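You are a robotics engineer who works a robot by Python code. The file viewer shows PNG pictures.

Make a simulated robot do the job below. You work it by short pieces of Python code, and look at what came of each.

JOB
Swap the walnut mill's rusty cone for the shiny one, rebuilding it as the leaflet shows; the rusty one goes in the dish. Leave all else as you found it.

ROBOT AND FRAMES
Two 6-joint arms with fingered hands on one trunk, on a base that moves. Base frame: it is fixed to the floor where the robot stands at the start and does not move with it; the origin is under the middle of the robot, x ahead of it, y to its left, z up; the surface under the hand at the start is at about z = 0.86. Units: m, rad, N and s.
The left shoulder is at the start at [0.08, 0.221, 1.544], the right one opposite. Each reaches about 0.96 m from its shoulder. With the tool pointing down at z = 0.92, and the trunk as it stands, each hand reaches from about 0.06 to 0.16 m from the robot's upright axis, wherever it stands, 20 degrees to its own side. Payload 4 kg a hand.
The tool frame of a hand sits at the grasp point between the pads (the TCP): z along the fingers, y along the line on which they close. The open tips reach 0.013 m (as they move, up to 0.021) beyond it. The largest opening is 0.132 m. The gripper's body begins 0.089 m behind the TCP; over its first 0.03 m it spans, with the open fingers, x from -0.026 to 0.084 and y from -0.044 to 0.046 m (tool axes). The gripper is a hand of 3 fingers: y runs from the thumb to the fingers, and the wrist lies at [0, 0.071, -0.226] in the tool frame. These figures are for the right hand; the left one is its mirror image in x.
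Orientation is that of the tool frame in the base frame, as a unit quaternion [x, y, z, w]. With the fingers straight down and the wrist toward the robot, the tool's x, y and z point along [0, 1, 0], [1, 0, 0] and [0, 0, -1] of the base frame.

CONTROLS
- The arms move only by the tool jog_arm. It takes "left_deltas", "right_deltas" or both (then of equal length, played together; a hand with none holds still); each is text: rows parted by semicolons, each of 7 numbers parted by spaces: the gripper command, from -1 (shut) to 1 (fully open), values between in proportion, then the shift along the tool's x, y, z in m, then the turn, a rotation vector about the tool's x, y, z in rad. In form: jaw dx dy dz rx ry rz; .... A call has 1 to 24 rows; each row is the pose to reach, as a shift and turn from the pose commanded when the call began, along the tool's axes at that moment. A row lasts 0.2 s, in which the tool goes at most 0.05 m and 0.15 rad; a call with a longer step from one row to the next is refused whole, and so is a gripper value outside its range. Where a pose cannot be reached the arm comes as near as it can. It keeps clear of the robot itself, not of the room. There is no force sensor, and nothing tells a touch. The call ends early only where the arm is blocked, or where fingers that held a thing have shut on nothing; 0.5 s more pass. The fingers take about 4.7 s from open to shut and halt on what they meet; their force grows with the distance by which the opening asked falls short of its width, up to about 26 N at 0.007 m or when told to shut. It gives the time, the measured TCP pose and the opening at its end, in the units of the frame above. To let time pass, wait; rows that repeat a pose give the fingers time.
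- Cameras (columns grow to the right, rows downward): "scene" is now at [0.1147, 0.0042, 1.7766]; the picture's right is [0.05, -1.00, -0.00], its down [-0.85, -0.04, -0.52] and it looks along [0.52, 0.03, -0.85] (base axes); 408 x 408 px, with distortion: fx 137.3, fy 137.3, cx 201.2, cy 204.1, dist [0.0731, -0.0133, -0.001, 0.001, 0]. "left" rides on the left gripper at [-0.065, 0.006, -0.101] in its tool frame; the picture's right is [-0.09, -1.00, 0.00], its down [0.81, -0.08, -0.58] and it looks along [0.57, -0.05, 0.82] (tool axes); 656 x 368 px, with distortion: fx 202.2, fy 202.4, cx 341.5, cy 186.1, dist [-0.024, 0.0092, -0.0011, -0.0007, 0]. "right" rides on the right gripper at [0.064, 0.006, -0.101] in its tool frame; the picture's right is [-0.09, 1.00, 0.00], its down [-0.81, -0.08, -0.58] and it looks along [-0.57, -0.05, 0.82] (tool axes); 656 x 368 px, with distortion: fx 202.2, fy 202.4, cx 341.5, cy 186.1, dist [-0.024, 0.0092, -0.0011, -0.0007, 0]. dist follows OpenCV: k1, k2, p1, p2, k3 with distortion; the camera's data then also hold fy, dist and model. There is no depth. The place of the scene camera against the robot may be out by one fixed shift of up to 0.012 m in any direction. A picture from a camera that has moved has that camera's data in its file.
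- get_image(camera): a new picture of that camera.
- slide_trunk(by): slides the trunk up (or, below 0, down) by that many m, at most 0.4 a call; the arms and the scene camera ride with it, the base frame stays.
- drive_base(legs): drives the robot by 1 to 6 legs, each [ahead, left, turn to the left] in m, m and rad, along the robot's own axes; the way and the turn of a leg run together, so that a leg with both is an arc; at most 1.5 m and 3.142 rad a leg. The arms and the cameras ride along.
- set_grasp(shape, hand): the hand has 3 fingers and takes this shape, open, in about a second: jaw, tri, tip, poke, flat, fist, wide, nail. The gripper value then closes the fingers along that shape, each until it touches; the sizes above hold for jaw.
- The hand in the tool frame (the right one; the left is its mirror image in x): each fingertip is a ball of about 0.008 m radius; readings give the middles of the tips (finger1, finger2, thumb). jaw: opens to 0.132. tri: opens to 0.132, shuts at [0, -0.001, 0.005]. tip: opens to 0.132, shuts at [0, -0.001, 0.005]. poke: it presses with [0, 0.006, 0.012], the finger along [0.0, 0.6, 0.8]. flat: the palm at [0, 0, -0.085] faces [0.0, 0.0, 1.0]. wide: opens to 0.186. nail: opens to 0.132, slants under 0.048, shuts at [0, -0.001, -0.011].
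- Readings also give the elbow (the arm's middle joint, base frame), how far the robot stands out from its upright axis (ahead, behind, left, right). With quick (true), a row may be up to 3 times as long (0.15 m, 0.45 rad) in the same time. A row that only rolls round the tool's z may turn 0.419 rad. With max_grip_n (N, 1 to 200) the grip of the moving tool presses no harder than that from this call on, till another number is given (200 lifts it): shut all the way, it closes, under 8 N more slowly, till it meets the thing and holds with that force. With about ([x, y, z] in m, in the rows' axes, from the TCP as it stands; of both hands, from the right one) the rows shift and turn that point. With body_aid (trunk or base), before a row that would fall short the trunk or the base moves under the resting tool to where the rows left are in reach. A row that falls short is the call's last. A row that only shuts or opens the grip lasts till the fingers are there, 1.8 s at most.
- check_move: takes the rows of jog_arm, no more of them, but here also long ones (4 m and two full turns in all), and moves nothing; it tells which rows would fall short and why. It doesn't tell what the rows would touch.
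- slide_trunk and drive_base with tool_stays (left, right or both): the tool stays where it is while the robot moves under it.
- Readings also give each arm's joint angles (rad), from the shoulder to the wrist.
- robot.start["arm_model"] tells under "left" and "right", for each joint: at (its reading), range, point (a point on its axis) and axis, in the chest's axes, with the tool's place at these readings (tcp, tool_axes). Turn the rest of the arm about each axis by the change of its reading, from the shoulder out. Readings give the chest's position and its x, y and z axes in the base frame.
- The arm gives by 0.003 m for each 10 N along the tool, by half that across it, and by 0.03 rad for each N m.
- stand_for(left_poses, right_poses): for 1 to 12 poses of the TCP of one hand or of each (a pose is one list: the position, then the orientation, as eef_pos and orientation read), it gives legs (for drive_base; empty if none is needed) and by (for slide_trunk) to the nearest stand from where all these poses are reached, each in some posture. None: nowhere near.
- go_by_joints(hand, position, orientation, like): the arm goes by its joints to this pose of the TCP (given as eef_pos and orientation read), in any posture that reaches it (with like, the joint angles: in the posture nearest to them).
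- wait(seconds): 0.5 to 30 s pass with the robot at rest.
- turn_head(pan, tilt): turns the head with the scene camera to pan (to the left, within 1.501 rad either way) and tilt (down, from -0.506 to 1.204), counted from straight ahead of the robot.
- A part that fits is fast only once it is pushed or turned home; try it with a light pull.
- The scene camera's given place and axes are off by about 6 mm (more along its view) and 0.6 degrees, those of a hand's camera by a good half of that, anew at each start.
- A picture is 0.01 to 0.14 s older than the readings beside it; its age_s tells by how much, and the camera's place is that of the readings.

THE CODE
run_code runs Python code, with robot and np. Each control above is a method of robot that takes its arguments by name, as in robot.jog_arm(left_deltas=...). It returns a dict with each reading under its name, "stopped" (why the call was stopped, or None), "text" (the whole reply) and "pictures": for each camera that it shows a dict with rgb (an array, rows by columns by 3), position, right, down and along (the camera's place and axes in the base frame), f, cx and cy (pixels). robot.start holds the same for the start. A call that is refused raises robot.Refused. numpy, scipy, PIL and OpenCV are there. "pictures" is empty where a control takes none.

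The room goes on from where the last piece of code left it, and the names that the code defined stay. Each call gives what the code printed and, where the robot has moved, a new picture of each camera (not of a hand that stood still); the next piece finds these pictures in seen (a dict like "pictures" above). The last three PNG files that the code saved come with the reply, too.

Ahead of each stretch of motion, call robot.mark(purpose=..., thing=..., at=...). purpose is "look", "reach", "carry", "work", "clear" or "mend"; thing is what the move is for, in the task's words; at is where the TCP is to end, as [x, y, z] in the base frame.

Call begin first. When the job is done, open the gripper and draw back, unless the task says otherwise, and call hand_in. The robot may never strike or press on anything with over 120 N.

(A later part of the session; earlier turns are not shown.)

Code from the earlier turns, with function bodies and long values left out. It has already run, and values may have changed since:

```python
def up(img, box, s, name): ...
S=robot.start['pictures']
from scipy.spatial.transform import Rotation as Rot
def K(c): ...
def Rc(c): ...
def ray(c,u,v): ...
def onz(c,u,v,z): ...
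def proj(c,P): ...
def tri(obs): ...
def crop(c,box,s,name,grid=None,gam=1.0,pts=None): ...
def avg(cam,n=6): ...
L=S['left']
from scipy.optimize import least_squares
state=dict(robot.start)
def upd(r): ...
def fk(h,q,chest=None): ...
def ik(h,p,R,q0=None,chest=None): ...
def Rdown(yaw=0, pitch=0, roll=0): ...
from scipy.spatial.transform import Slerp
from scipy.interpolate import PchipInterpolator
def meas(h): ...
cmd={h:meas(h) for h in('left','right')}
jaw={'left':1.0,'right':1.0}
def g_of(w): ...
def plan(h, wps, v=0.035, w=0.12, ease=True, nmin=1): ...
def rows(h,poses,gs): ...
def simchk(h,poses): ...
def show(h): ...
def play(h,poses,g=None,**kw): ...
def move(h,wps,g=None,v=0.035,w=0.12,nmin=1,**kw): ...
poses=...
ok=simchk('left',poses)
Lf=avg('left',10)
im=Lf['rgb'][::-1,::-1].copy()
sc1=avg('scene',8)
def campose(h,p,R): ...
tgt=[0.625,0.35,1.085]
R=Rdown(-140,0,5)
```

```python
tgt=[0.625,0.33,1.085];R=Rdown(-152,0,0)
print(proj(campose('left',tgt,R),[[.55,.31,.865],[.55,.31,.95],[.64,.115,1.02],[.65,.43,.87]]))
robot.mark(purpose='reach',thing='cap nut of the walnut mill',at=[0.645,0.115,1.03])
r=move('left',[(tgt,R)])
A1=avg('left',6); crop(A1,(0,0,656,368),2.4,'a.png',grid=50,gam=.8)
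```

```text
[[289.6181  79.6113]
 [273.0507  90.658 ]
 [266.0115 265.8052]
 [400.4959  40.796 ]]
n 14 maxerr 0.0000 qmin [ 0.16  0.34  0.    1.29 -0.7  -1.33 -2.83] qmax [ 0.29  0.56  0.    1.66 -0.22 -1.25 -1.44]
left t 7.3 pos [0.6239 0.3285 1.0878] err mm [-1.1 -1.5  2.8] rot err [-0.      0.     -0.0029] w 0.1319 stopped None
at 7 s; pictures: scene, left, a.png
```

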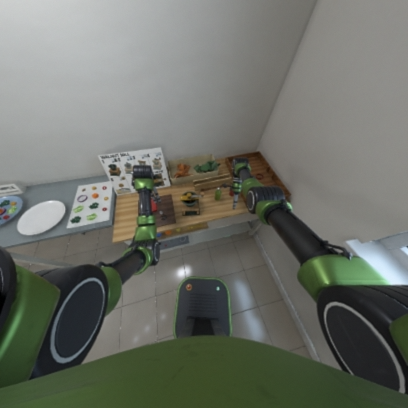

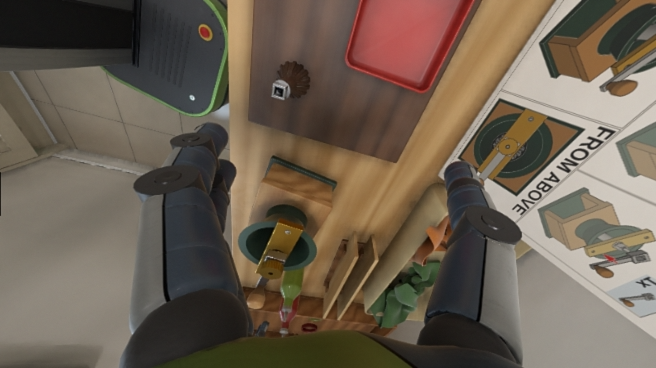

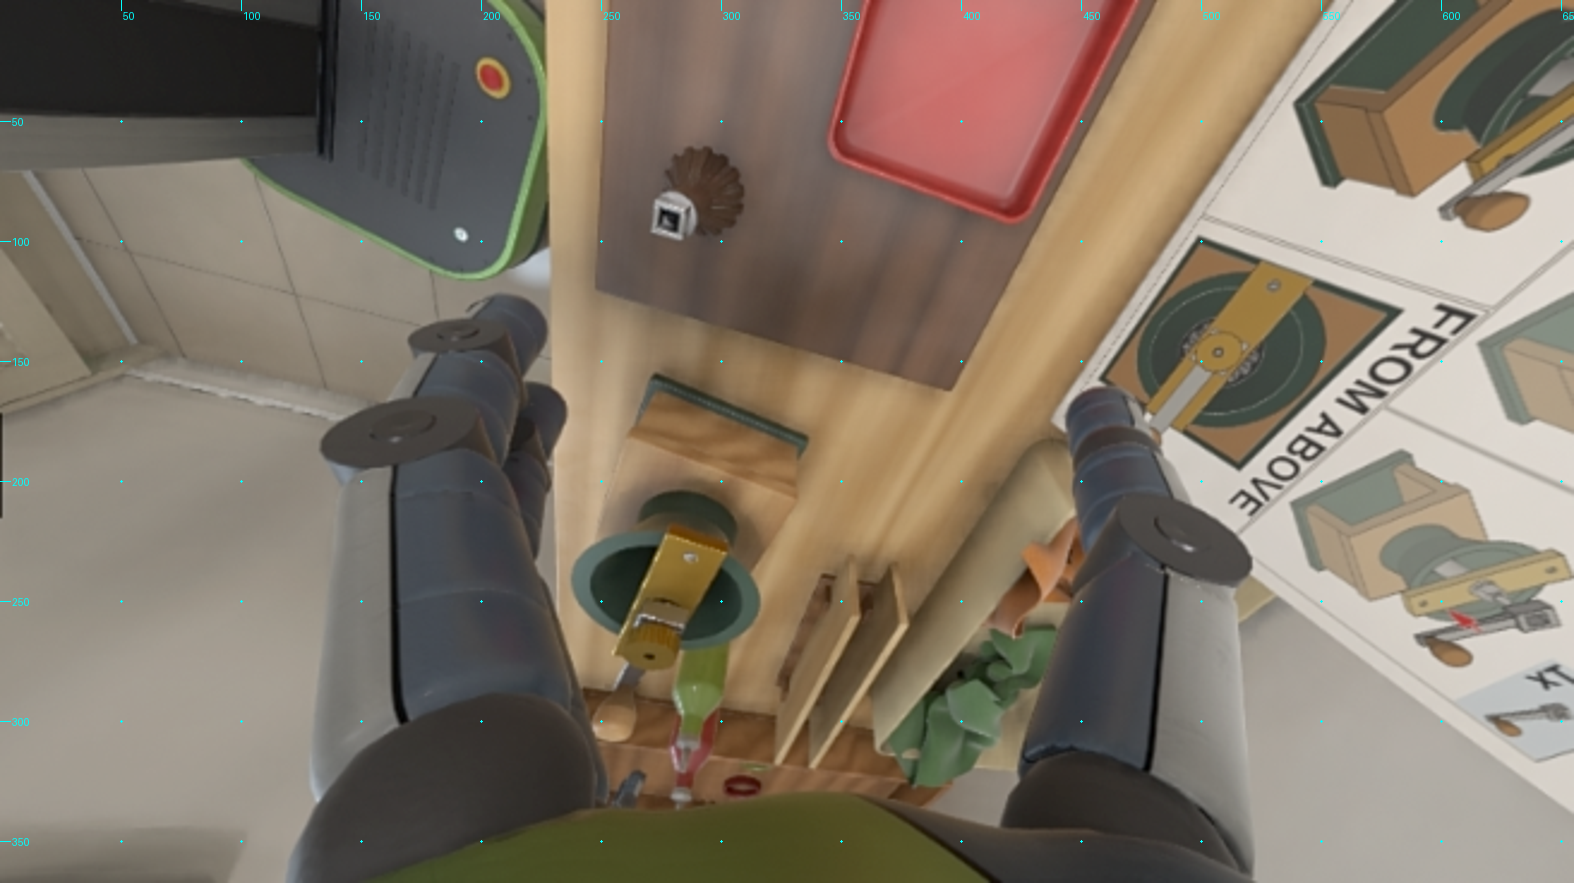

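```python
crop(A1,(225,145,345,315),7,'a.png',grid=10,gam=.8)
crop(A1,(260,52,320,107),16,'b.png',grid=10,gam=.8)
crop(L,(490,80,656,330),5,'c.png',grid=10,gam=.7)
```

```text
at 7 s; pictures: a.png, b.png, c.png
```

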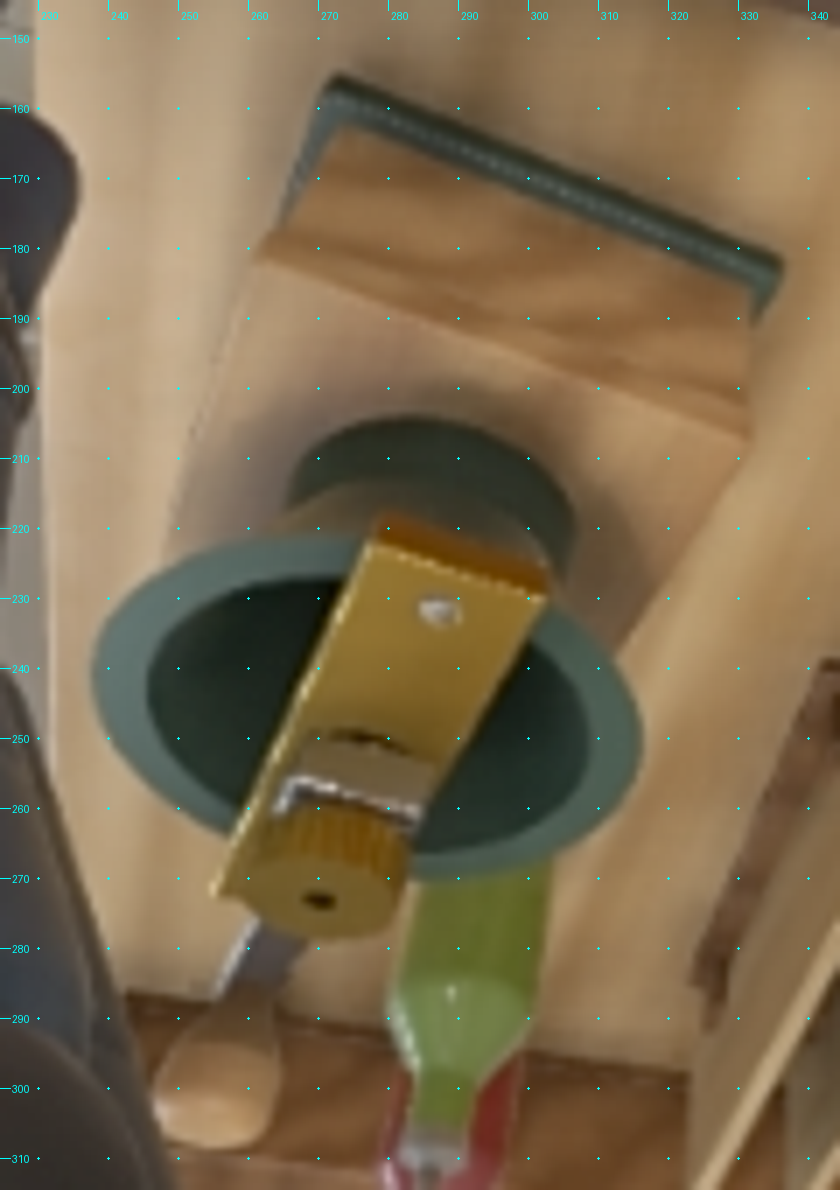

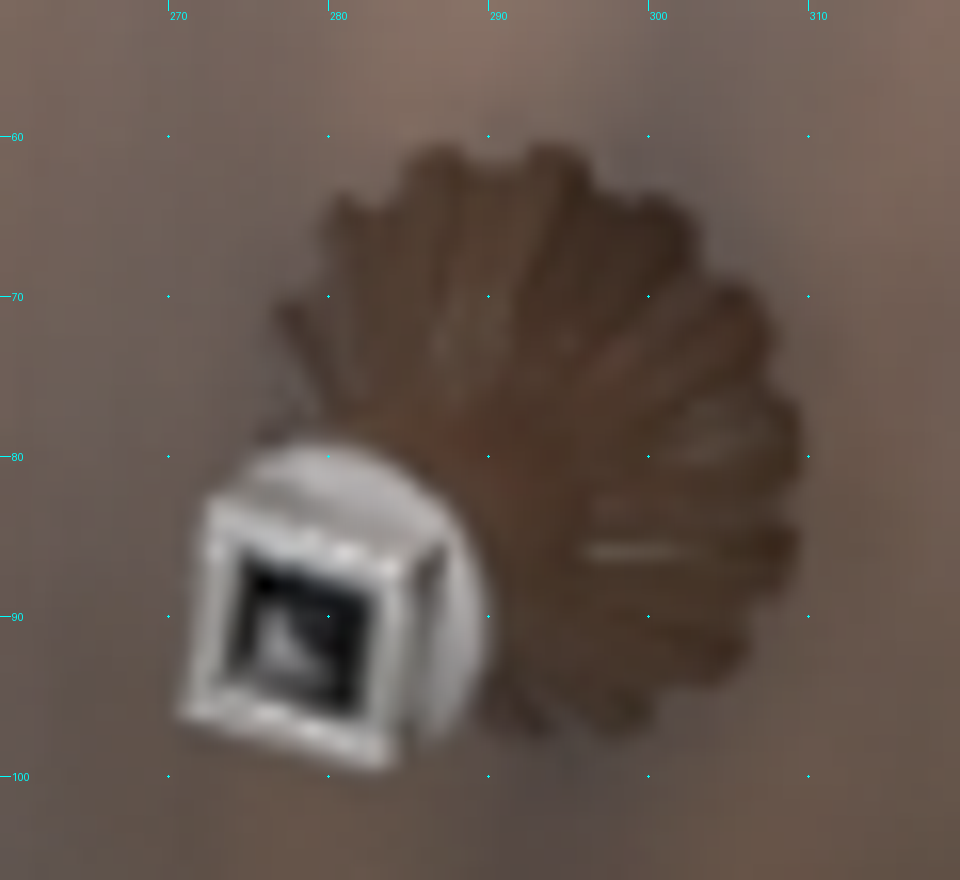

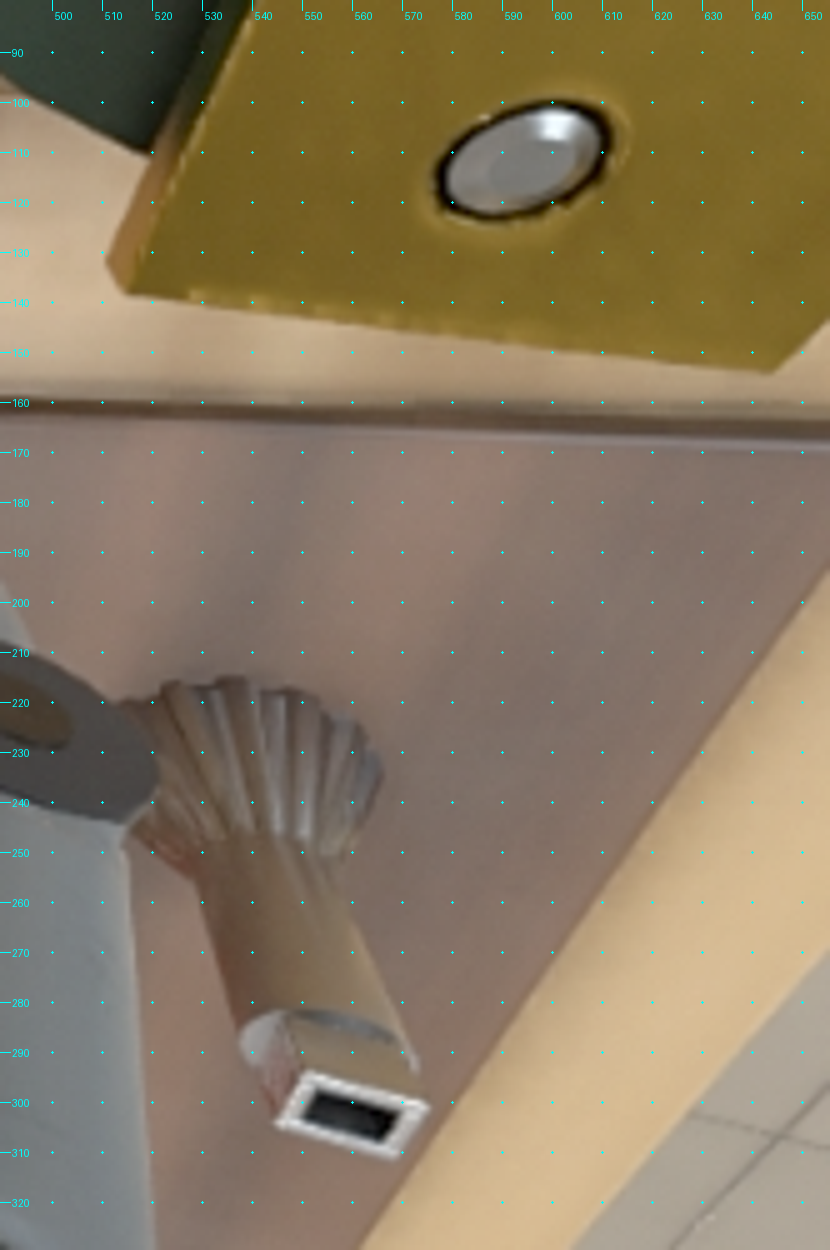

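```python
print('pin',tri([(L,594,111.5),(A1,287,231.7)]))
print('br far',tri([(L,514.5,138),(A1,302.8,230)]))
print('br near',tri([(L,644,154.3),(A1,277.2,221.8)]))
print('br far bottom',tri([(L,510.8,132),(A1,303.5,225.5)]))
print('cone top',tri([(L,559.7,302.6),(A1,278,91.2)]))
print('mat BR',tri([(L,361,157.5),(A1,395.5,162.3)]))
print('box corner',tri([(L,429.5,94),(A1,332,207.5)]))
zt=tri([(L,559.7,302.6),(A1,278,91.2)])[0][2]
for u,v in[(272.5,82.5),(285.3,86.3),(283.8,99.8),(270.6,96.3)]: print(onz(A1,u,v,zt))
for u,v in[(550.5,293.5),(575.5,300.3),(568.8,311.5),(544.3,304.3)]: print(onz(L,u,v,zt))
for z in(1.01,1.02,1.03): print('nut',onz(A1,270.2,273.2,z))
print(A1['position'],campose('left',*meas('left'))['position'],A1['along'],campose('left',*meas('left'))['along'])
print(state['text'])
```

```text
pin (array([0.6406, 0.1676, 0.9994]), [0.0001, 0.0001])
br far (array([0.6572, 0.1818, 0.9988]), [0.0003, 0.0003])
br near (array([0.6218, 0.178 , 0.9996]), [0.0002, 0.0002])
br far bottom (array([0.6572, 0.1815, 0.9903]), [0.0, 0.0])
cone top (array([0.5528, 0.3099, 0.9449]), [0.0003, 0.0003])
mat BR (array([0.7738, 0.2875, 0.8538]), [0.001, 0.001])
box corner (array([0.702 , 0.1811, 0.9243]), [0.0006, 0.0006])
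[0.544  0.3146 0.9449]
[0.5573 0.3188 0.9449]
[0.5617 0.3049 0.9449]
[0.5477 0.3002 0.9449]
[0.5621 0.3047 0.9449]
[0.5486 0.301  0.9449]
[0.5445 0.315  0.9449]
[0.5584 0.3189 0.9449]
nut [0.6551 0.0771 1.01  ]
nut [0.6513 0.0943 1.02  ]
nut [0.6476 0.1114 1.03  ]
[0.5882 0.3844 1.1889] [0.5884 0.3824 1.1893] [ 0.3155 -0.4829 -0.8169] [ 0.3145 -0.4793 -0.8194]
t: 7.3
left_eef_pos: [0.6239, 0.3285, 1.0878]
left_orientation: [0.856, -0.516, 0.0, 0.0]
left_grip_width: 0.1319
left_shape: jaw
left_fingertips: [[-0.0116, 0.0732, 0.0046], [0.0125, 0.0738, 0.005], [-0.0003, -0.075, 0.0046]]
left_joint angles: [0.155, 0.332, 0.0, 1.688, -0.215, -1.349, -2.836]
left_elbow: [0.2348, 0.246, 1.1995]
right_eef_pos: [0.6578, -0.1767, 1.0036]
right_orientation: [0.707, 0.707, -0.001, -0.001]
right_grip_width: 0.1317
right_shape: jaw
right_fingertips: [[0.0122, 0.0733, 0.0048], [-0.0117, 0.0739, 0.0046], [-0.0003, -0.0756, 0.0043]]
right_joint angles: [-0.068, 0.941, 0.0, 0.379, 0.049, -2.018, 0.073]
right_elbow: [0.4065, -0.1986, 1.3528]
left joints allow a turn about the tool's z of: [0.175, -1.396]
trunk travel left (down, up): [-0.796, 0.044]
robot x, y, heading: [0.0002, -0.0016, 0.005]
stands out: [0.787, 0.29, 0.409, 0.297]
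chest position: [0.0055, -0.0004, 1.5432]
chest axes: [[1.0, 0.0, -0.0035], [0.0, 1.0, -0.0003], [0.0035, 0.0003, 1.0]]
head pan, tilt: [0.051, 1.018]
at 7 s; pictures: none, as the robot has not moved
```

```python
log=[]
def snap(name=None,h='left',n=6):
    c=avg(h,n); c['cmd']=cmd[h]; c['meas']=meas(h); c['tips']=state[h+'_fingertips']; c['w']=state[h+'_grip_width']; log.append(c)
    for k in('cmd','meas'):
        p,R=c[k]; print(k,'cam in tool',R.T@(c['position']-p),Rot.from_matrix(R.T@Rc(c)).as_rotvec())
    return c
A1=snap()
YB=-173.9
r=move('left',[([0.646,0.116,1.058],Rdown(YB))],g=g_of(0.056),v=0.028)
A2=snap(); crop(A2,(0,0,656,368),2.4,'a.png',grid=50,gam=.8); print(state['text'])
```

```text
cmd cam in tool [-0.0653  0.007  -0.1039] [-0.4649  0.509  -1.6025]
meas cam in tool [-0.0661  0.0055 -0.1011] [-0.4643  0.5098 -1.6052]
n 9 maxerr 0.0000 qmin [-0.22  0.33  0.    1.53 -0.22 -1.33 -2.83] qmax [ 0.13  0.38  0.    1.66 -0.22 -1.24 -2.81]
left t 10.4 pos [0.6454 0.1155 1.0622] err mm [-0.6 -0.5  4.2] rot err [-0.0058  0.0025  0.0011] w 0.0556 stopped None
cmd cam in tool [-0.0657  0.0077 -0.1053] [-0.4714  0.5112 -1.6089]
meas cam in tool [-0.0656  0.0073 -0.1014] [-0.4647  0.5092 -1.6078]
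t: 10.4
left_eef_pos: [0.6454, 0.1155, 1.0622]
left_orientation: [0.744, -0.668, 0.001, 0.003]
left_grip_width: 0.0556
left_shape: jaw
left_fingertips: [[-0.0113, 0.0349, 0.0045], [0.0119, 0.0352, 0.005], [0.0002, -0.0362, 0.0031]]
left_joint angles: [-0.223, 0.365, 0.0, 1.56, -0.216, -1.26, -2.813]
left_elbow: [0.2437, 0.1831, 1.2061]
right_eef_pos: [0.6601, -0.1777, 1.0046]
right_orientation: [0.707, 0.707, -0.001, -0.001]
right_grip_width: 0.1317
right_shape: jaw
right_fingertips: [[0.0122, 0.0733, 0.0048], [-0.0117, 0.0739, 0.0046], [-0.0003, -0.0756, 0.0043]]
right_joint angles: [-0.068, 0.941, 0.0, 0.38, 0.049, -2.018, 0.073]
right_elbow: [0.4062, -0.1989, 1.3537]
left joints allow a turn about the tool's z of: [0.175, -1.571]
trunk travel left (down, up): [-0.796, 0.044]
robot x, y, heading: [0.0002, -0.0016, 0.005]
stands out: [0.787, 0.29, 0.306, 0.297]
chest position: [0.0062, -0.0002, 1.5428]
chest axes: [[1.0, 0.0, -0.0035], [0.0, 1.0, 0.0001], [0.0035, -0.0001, 1.0]]
head pan, tilt: [0.051, 1.018]
at 10 s; pictures: scene, left, a.png
```

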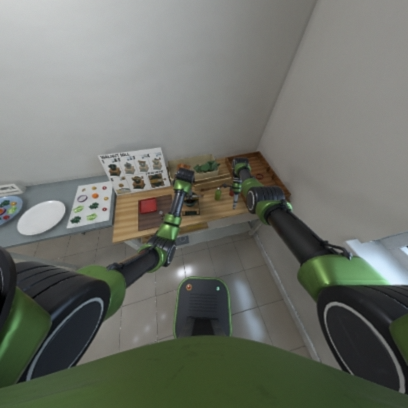

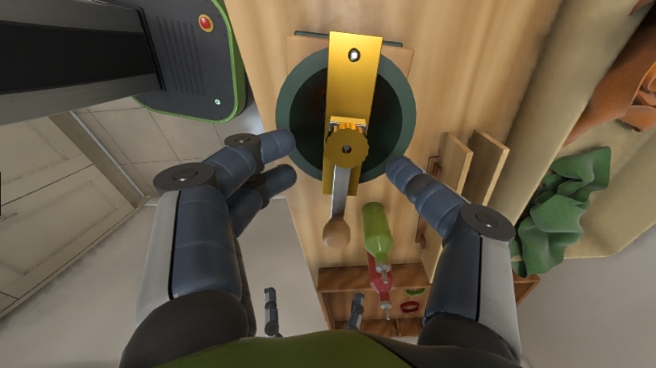

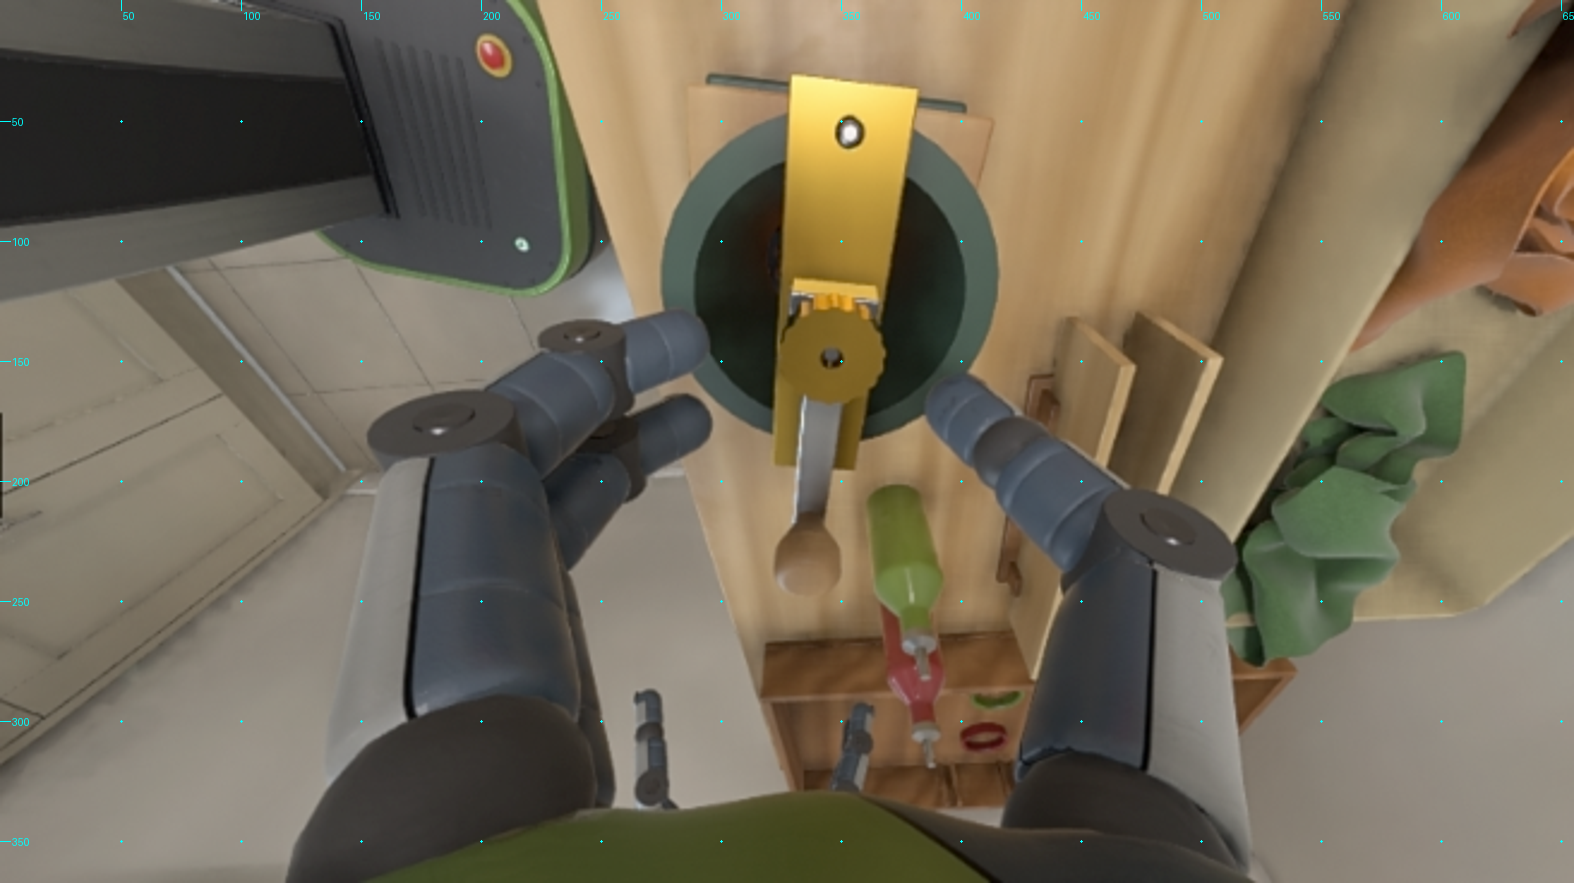

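```python
Rr=robot.get_image(camera='right'); print(Rr['text']); Rr=Rr['pictures']['right']
print(Rr['position'],S['right']['position'],Rr['along'],S['right']['along'])
for c in (L,Lf,A1,A2): print(c['position'])
p0=np.array(robot.start['left_eef_pos']);Q=Rot.from_quat(robot.start['left_orientation']).as_matrix()
print(Q.T@(L['position']-p0),Rot.from_matrix(Q.T@Rc(L)).as_rotvec())
Q=Rdown(-74,0,33);print(Q.T@(Lf['position']-[0.73,0.49,1.115]),Rot.from_matrix(Q.T@Rc(Lf)).as_rotvec())
Q=Rot.from_quat([0.949, 0.134, 0.283, -0.038]).as_matrix();print(Q.T@(Lf['position']-[0.7294, 0.4894, 1.1142]),Rot.from_matrix(Q.T@Rc(Lf)).as_rotvec())
crop(A2,(270,20,425,180),8,'a.png',grid=10,gam=.8)
crop(A2,(260,120,425,260),8,'b.png',grid=10,gam=.8)
```

```text
taken
[ 0.6647 -0.113   1.1047] [ 0.6642 -0.1121  1.105 ] [-0.0567 -0.5719 -0.8184] [-0.0566 -0.5745 -0.8166]
[0.6847 0.157  1.1044]
[0.6266 0.4553 1.1659]
[0.5882 0.3844 1.1889]
[0.6314 0.1805 1.1633]
[-0.0643  0.0062 -0.1015] [-0.4602  0.5071 -1.6063]
[-0.0637  0.0049 -0.102 ] [-0.4657  0.5086 -1.6102]
[-0.0623  0.0046 -0.1025] [-0.4612  0.508  -1.6076]
at 10 s; pictures: a.png, b.png
```

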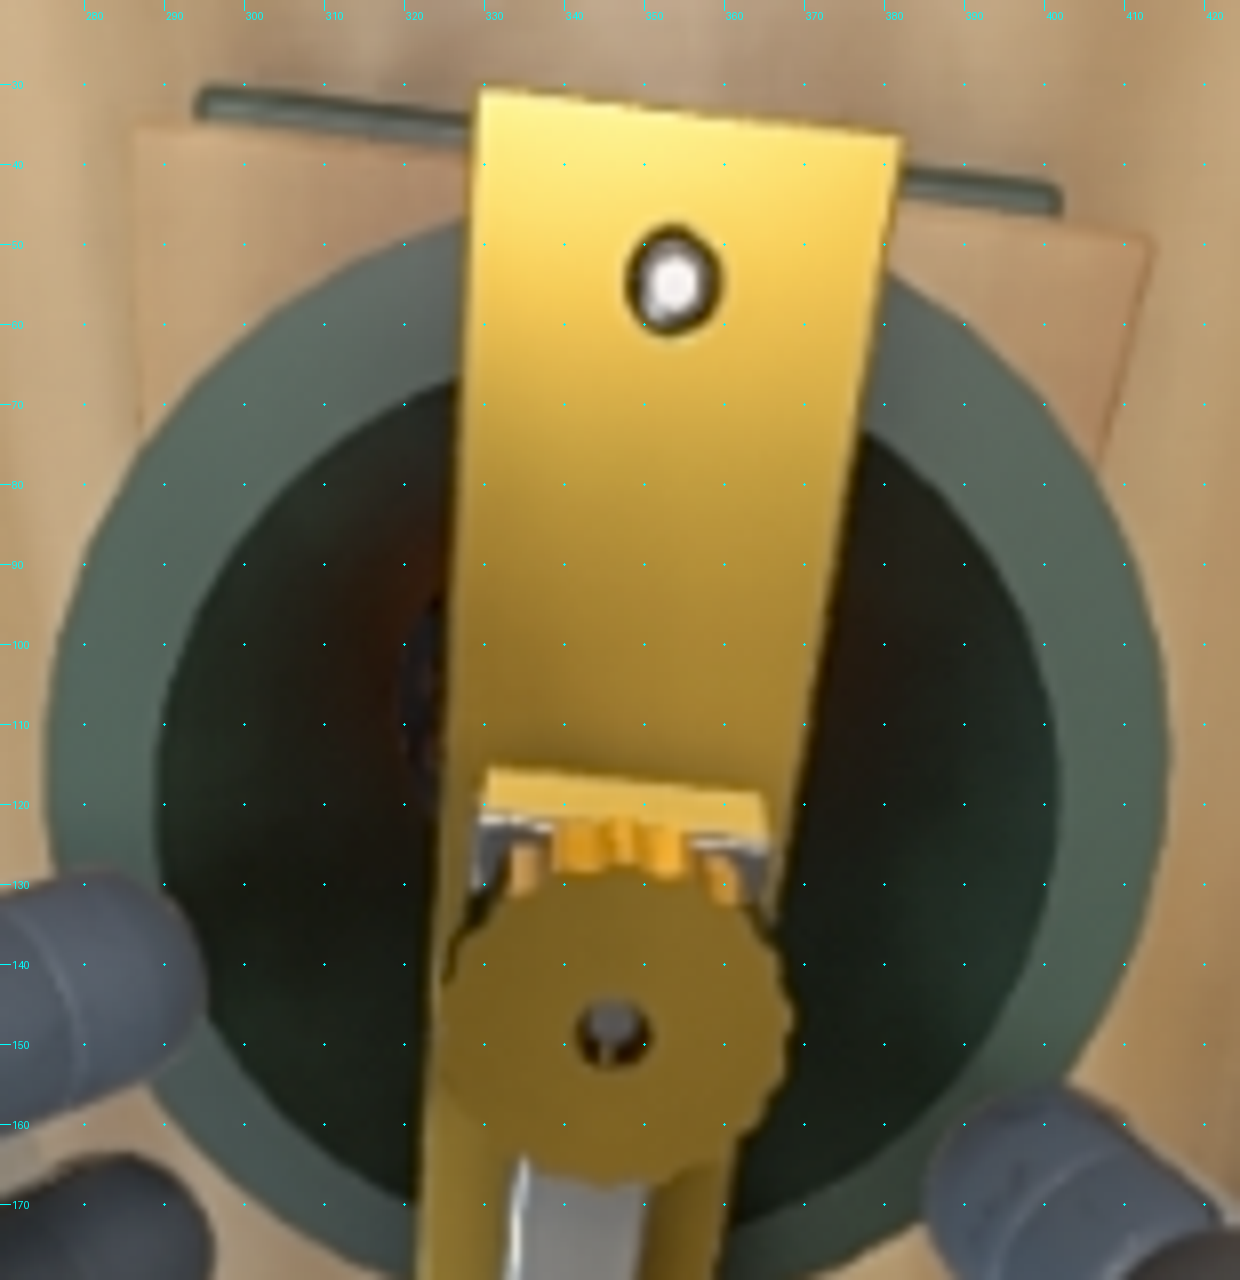

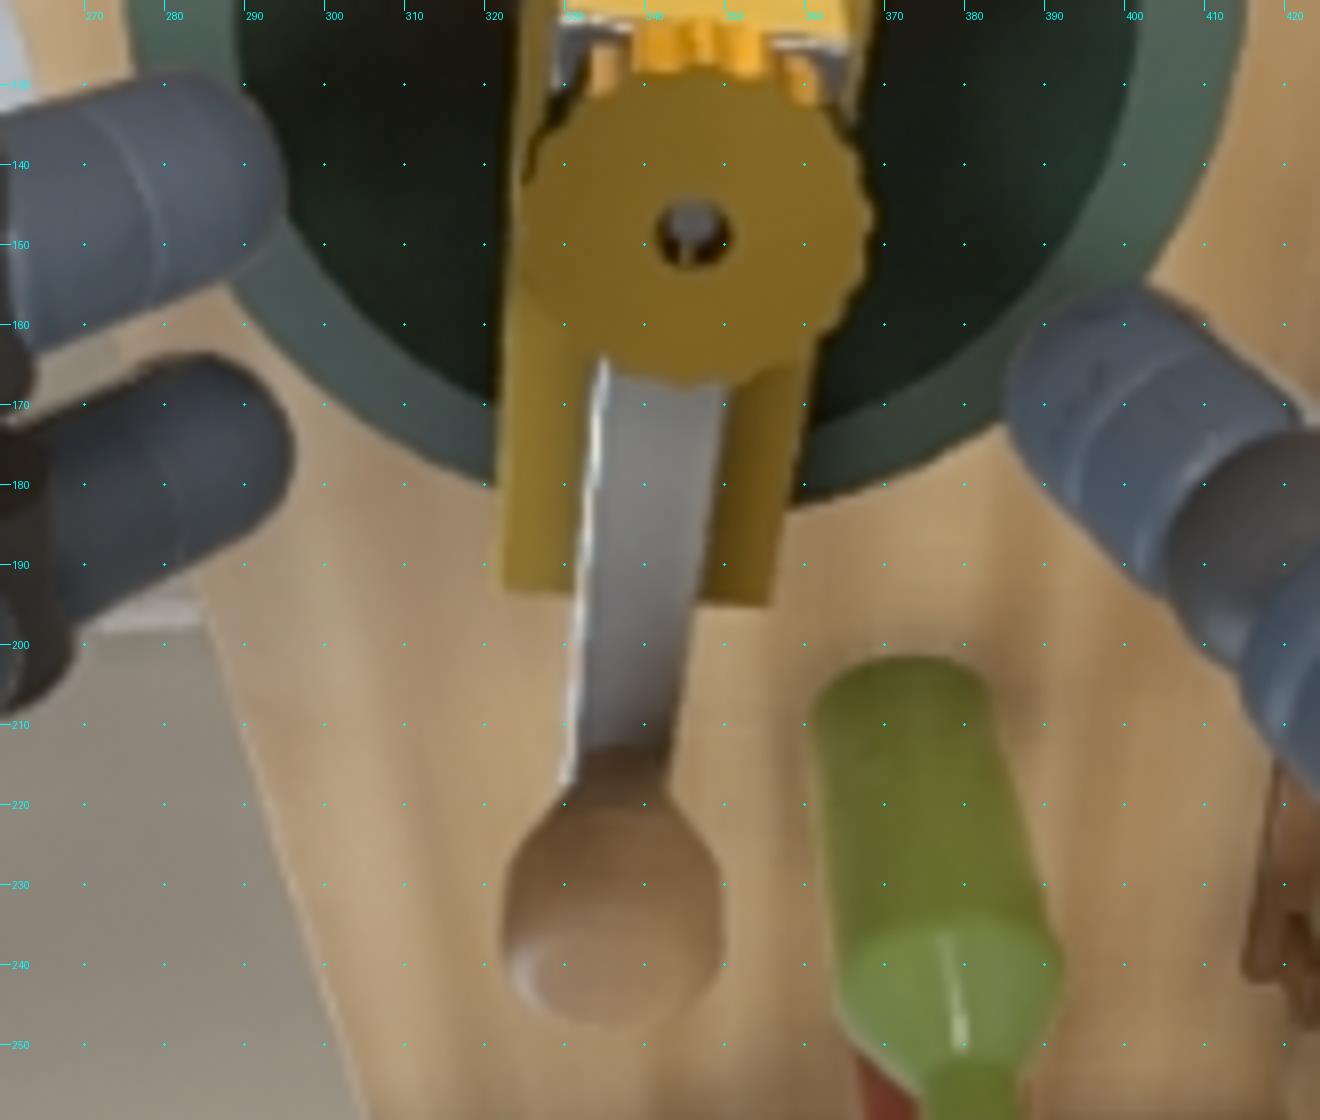

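```python
def camtool(pos=[-0.0648,0.006,-0.1013],rv=[-0.4626,0.5085,-1.6067]):
    c=dict(S['left']); R=Rot.from_rotvec(rv).as_matrix(); c['position']=np.array(pos); c['right'],c['down'],c['along']=R.T; return c
ct=camtool(); print(ct['right'],ct['down'],ct['along'])
def sph(c,P,r,n=40):
    P=np.array(P); d=P-c['position']; D=np.linalg.norm(d); d/=D
    a=np.cross(d,[0.1,1,0]);a/=np.linalg.norm(a);b=np.cross(d,a); t=np.linspace(0,2*np.pi,n,endpoint=False)
    return P-d*r*r/D+r*np.sqrt(1-r*r/D/D)*(np.outer(np.cos(t),a)+np.outer(np.sin(t),b))
print(proj(ct,A2['tips']))
crop(A2,(255,115,425,200),9,'a.png',grid=10,gam=.8,pts=np.vstack([proj(ct,sph(ct,t,.008)) for t in A2['tips']]))
crop(A1,(180,110,500,200),5,'b.png',grid=10,gam=.8,pts=np.vstack([proj(ct,sph(ct,t,.008)) for t in A1['tips']]))
print('pin',tri([(L,594,111.5),(A1,287,231.7),(A2,353.5,54.5)]))
print('br far',tri([(L,514.5,138),(A1,302.8,230),(A2,382.5,36.5)]))
print('br near',tri([(L,644,154.3),(A1,277.2,221.8),(A2,329.3,30.5)]))
print('br near2',tri([(A1,254.5,272.3),(A2,321.5,193.3)]))
print('nut',tri([(A1,270.2,273.2),(A2,346.2,148.7)]))
print('hub top1',tri([(A1,266,255.8),(A2,329.3,121.3)]),tri([(A1,285,260),(A2,365.7,124.8)]))
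print('hub bot',tri([(A1,268,249.3),(A2,330.5,115.3)]),tri([(A1,286.7,253.5),(A2,364.5,118.7)]))
print('base',tri([(A1,272,154.7),(A2,294.5,30)]),tri([(A1,336.5,181.3),(A2,402,42.5)]))
print('knob',tri([(A1,255.3,303),(A2,336,240)]))
for u,v in[(329.3,30.5),(382.5,36.5),(355.7,195.5),(321.5,193.3)]: print(onz(A2,u,v,.999))
```

```text
[-0.0935 -0.9956 -0.0003] [ 0.8145 -0.0763 -0.5751] [ 0.5726 -0.054   0.8181]
[[282.4789 152.0357]
 [284.8506 184.6828]
 [399.4914 179.803 ]]
pin (array([0.6403, 0.1711, 1.001 ]), [0.0038, 0.0012, 0.0045])
br far (array([0.6566, 0.185 , 1.0002]), [0.0036, 0.001, 0.0042])
br near (array([0.6218, 0.1812, 1.001 ]), [0.0034, 0.0009, 0.004])
br near2 (array([0.6353, 0.057 , 1.005 ]), [0.0005, 0.0005])
nut (array([0.6455, 0.1231, 1.0367]), [0.0004, 0.0004])
hub top1 (array([0.6309, 0.1343, 1.022 ]), [0.0006, 0.0006]) (array([0.657 , 0.1364, 1.0198]), [0.0005, 0.0005])
hub bot (array([0.6307, 0.1356, 1.0125]), [0.0009, 0.0009]) (array([0.6566, 0.1378, 1.0101]), [0.0005, 0.0005])
base (array([0.573 , 0.1813, 0.863 ]), [0.0, 0.0]) (array([0.7013, 0.1954, 0.862 ]), [0.0012, 0.0012])
knob (array([0.6567, 0.0286, 1.0362]), [0.0002, 0.0002])
[0.6216 0.1852 0.999 ]
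[0.6564 0.1892 0.999 ]
[0.6709 0.0569 0.999 ]
[0.6359 0.0525 0.999 ]
at 10 s; pictures: a.png, b.png
```

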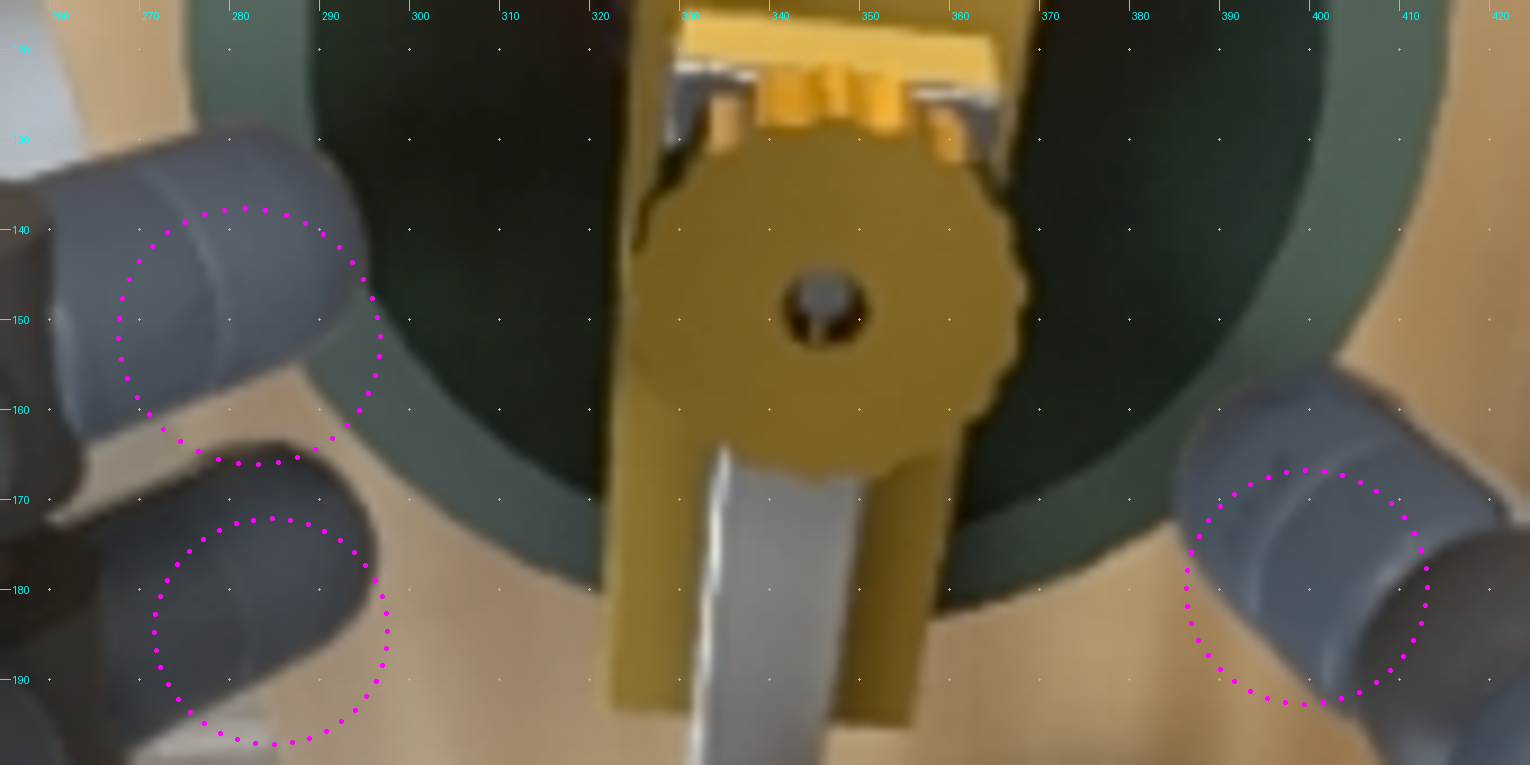

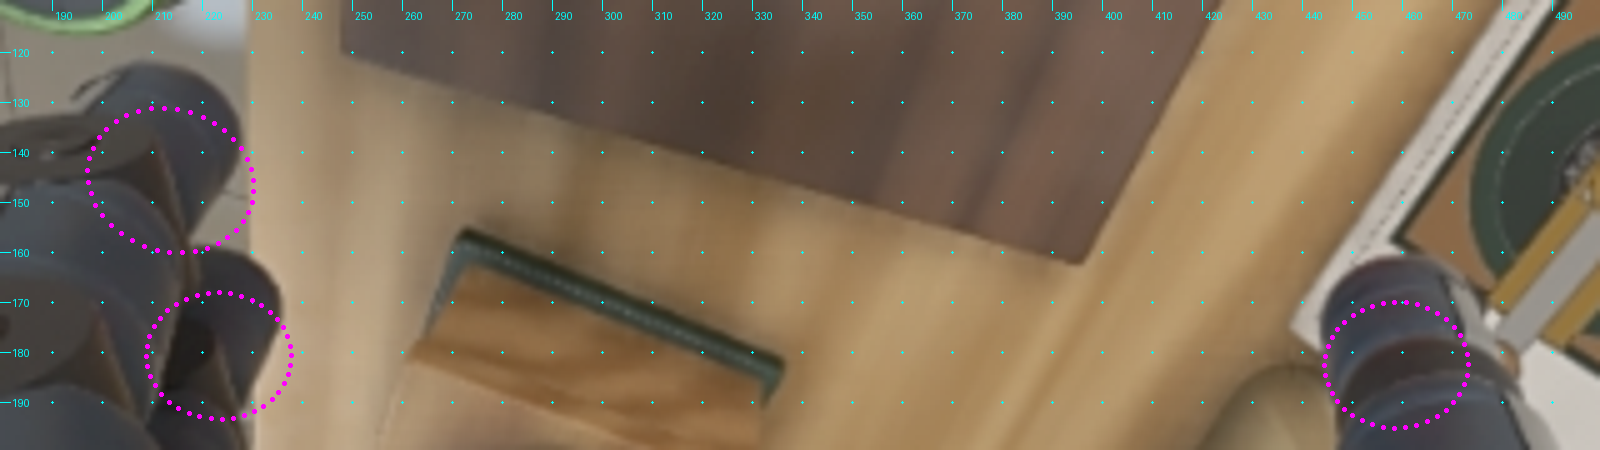

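```python
ct=camtool([-0.0646,0.006,-0.1013])
cal=np.zeros(6)
def fix(c,x=None):
    x=cal if x is None else x
    R=Rc(c); d=dict(c); d['position']=c['position']+R@x[:3]; R2=R@Rot.from_rotvec(x[3:6]).as_matrix()
    d['right'],d['down'],d['along']=R2.T; return d
tipobs=[(A2['tips'][0],[(281.7,127.8),(295.6,141.2),(291.7,131.7),(293.4,150.6)]),(A2['tips'][1],[(283.9,163.6),(296.5,176.2),(292.8,167.1),(293.9,183.4)]),(A2['tips'][2],[(385.2,167.3),(398.9,155.1),(388.9,159.2),(387.8,176.7)]),
(A1['tips'][0],[(209.5,121.9),(227.9,139.5),(221.5,126.5)]),(A1['tips'][1],[(236.1,170.5),(223.5,159.1)]),(A1['tips'][2],[(458.5,160.1),(443.5,173.9),(448.5,163.9)])]
tracks={'pin':[(L,594,111.5),(A1,287,231.7),(A2,353.5,54.5)],'brfar':[(L,514.5,138),(A1,302.8,230),(A2,382.5,36.5)],'brnear':[(L,644,154.3),(A1,277.2,221.8),(A2,329.3,30.5)],
'brnear2':[(A1,254.5,272.3),(A2,321.5,193.3)],'nut':[(A1,270.2,273.2),(A2,346.2,148.7)],'hubt1':[(A1,266,255.8),(A2,329.3,121.3)],'hubt2':[(A1,285,260),(A2,365.7,124.8)],
'hubb1':[(A1,268,249.3),(A2,330.5,115.3)],'hubb2':[(A1,286.7,253.5),(A2,364.5,118.7)],'base1':[(A1,272,154.7),(A2,294.5,30)],'base2':[(A1,336.5,181.3),(A2,402,42.5)],
'box':[(L,429.5,94),(A1,332,207.5),(A2,414,49.5)],'box2':[(A1,260.5,181),(A2,286,35)],'conetop':[(L,559.7,302.6),(A1,278,91.2)],'matBR':[(L,361,157.5),(A1,395.5,162.3)],'brfarb':[(L,510.8,132),(A1,303.5,225.5)],
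'leafBR':[(L,309.5,152.3),(Lf,190.5,13),(A1,437.5,175)]}
def BA():
    names=list(tracks); X0=np.concatenate([np.zeros(6),[.008]]+[tri(tracks[n])[0] for n in names])
    def f(x):
        res=list(x[:3]/.004)+list(x[3:6]/.005)+[(x[6]-.008)/.0005]; c=fix(ct,x)
        for t,pp in tipobs:
            for u,v in pp:
                o,d=ray(c,u,v); res.append((np.linalg.norm(np.cross(np.array(t)-o,d))-x[6])/.0006)
        for i,n in enumerate(names):
            for cc,u,v in tracks[n]: res+=list((proj(fix(cc,x),x[7+3*i:10+3*i])[0]-[u,v])/.7)
        return np.array(res)
    s=least_squares(f,X0,x_scale=.001,loss='soft_l1'); sd=np.sqrt(np.diag(np.linalg.inv(s.jac.T@s.jac)))
    print('cal',s.x[:7],'sd',sd[:7],'rms',np.sqrt(np.mean(s.fun**2)),'max',abs(s.fun).max())
    return s.x[:6],{n:s.x[7+3*i:10+3*i] for i,n in enumerate(names)}
cal,PT=BA()
for n in PT: print(n,PT[n])
print(fix(ct)['position'])
for u,v in[(329.3,30.5),(382.5,36.5),(355.7,195.5),(321.5,193.3)]: print(onz(fix(A2),u,v,PT['brfar'][2]))
```

```text
cal [ 0.001   0.0051  0.     -0.0033 -0.0031  0.0019  0.008 ] sd [0.0004 0.0005 0.0006 0.0025 0.0021 0.0017 0.0003] rms 0.5076241017782038 max 2.2757568561699677
pin [0.6414 0.1713 1.0093]
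brfar [0.6568 0.1843 1.0092]
brnear [0.6238 0.1809 1.0092]
brnear2 [0.637  0.0535 1.0093]
nut [0.6473 0.1191 1.0405]
hubt1 [0.633  0.1302 1.0257]
hubt2 [0.6589 0.1322 1.0234]
hubb1 [0.633  0.1316 1.0161]
hubb2 [0.6586 0.1335 1.0136]
base1 [0.5749 0.1767 0.8661]
base2 [0.7038 0.1904 0.8647]
box [0.6993 0.1844 0.9386]
box2 [0.5813 0.1714 0.9386]
conetop [0.5567 0.3081 0.9543]
matBR [0.7683 0.2863 0.8694]
brfarb [0.6568 0.1843 1.0007]
leafBR [0.8581 0.3078 0.8653]
[-0.0605  0.0046 -0.1042]
[0.6238 0.1806 1.0092]
[0.657  0.1843 1.0092]
[0.6706 0.0575 1.0092]
[0.637  0.0534 1.0092]
at 10 s; pictures: none, as the robot has not moved
```

```python
def tool_of(c):
    R=Rc(c)@Rc(ct).T; return c['position']-R@ct['position'],R
def ypr(R):
    yaw=np.degrees(np.arctan2(R[1,1],R[0,1])); return np.array([yaw,*np.degrees(R[:2,2])]).round(2)
def snap(h='left',n=6):
    c=avg(h,n); c['cmd']=cmd[h]; c['meas']=meas(h); c['tips']=state[h+'_fingertips']; c['w']=state[h+'_grip_width']; c['q']=state[h+'_joint angles']; log.append(c)
    c['tool']=tool_of(c)
    print('tool(cam)',c['tool'][0],ypr(c['tool'][1]),'| cmd',cmd[h][0],ypr(cmd[h][1]),'| meas',c['meas'][0],ypr(c['meas'][1]),'tips',c['tips'])
    return c
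A2['tool']=tool_of(A2); print(A2['tool'][0],ypr(A2['tool'][1]),tool_of(A1)[0],ypr(tool_of(A1)[1]))
cmd['left']=tool_of(A2)
tgt=[0.6483,0.1191,1.038]
robot.mark(purpose='reach',thing='cap nut of the walnut mill',at=tgt)
r=move('left',[(tgt,Rdown(-174))],g=g_of(0.044),v=0.01)
A3=snap(); crop(A3,(240,0,440,290),4,'a.png',grid=10,gam=.8);crop(A3,(280,110,410,210),10,'b.png',grid=10,gam=.8,pts=proj(fix(A3),list(PT.values())))
print(robot.get_image(camera='right')['pictures']['right']['position'],state['right_eef_pos'])
```

```text
[0.644  0.1162 1.0624] [-173.78   -0.2    -0.44] [0.6237 0.3299 1.0877] [-152.23    0.06   -0.1 ]
n 4 maxerr 0.0000 qmin [-0.22  0.37  0.    1.48 -0.22 -1.24 -2.81] qmax [-0.22  0.37  0.    1.53 -0.21 -1.18 -2.81]
left t 11.8 pos [0.6495 0.1181 1.0369] err mm [ 1.2 -1.  -1.1] rot err [ 0.0058 -0.0025 -0.0043] w 0.0444 stopped None
tool(cam) [0.6494 0.1194 1.0374] [-174.33    0.22    0.16] | cmd [0.6483 0.1191 1.038 ] [-174.    0.    0.] | meas [0.6495 0.1181 1.0369] [-174.25    0.15    0.33] tips [[-0.0125, 0.0304, 0.0048], [0.0125, 0.0305, 0.0048], [0.0006, -0.0303, 0.004]]
[ 0.6647 -0.113   1.1047] [0.6601, -0.1777, 1.0046]
at 12 s; pictures: scene, left, a.png, b.png
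```

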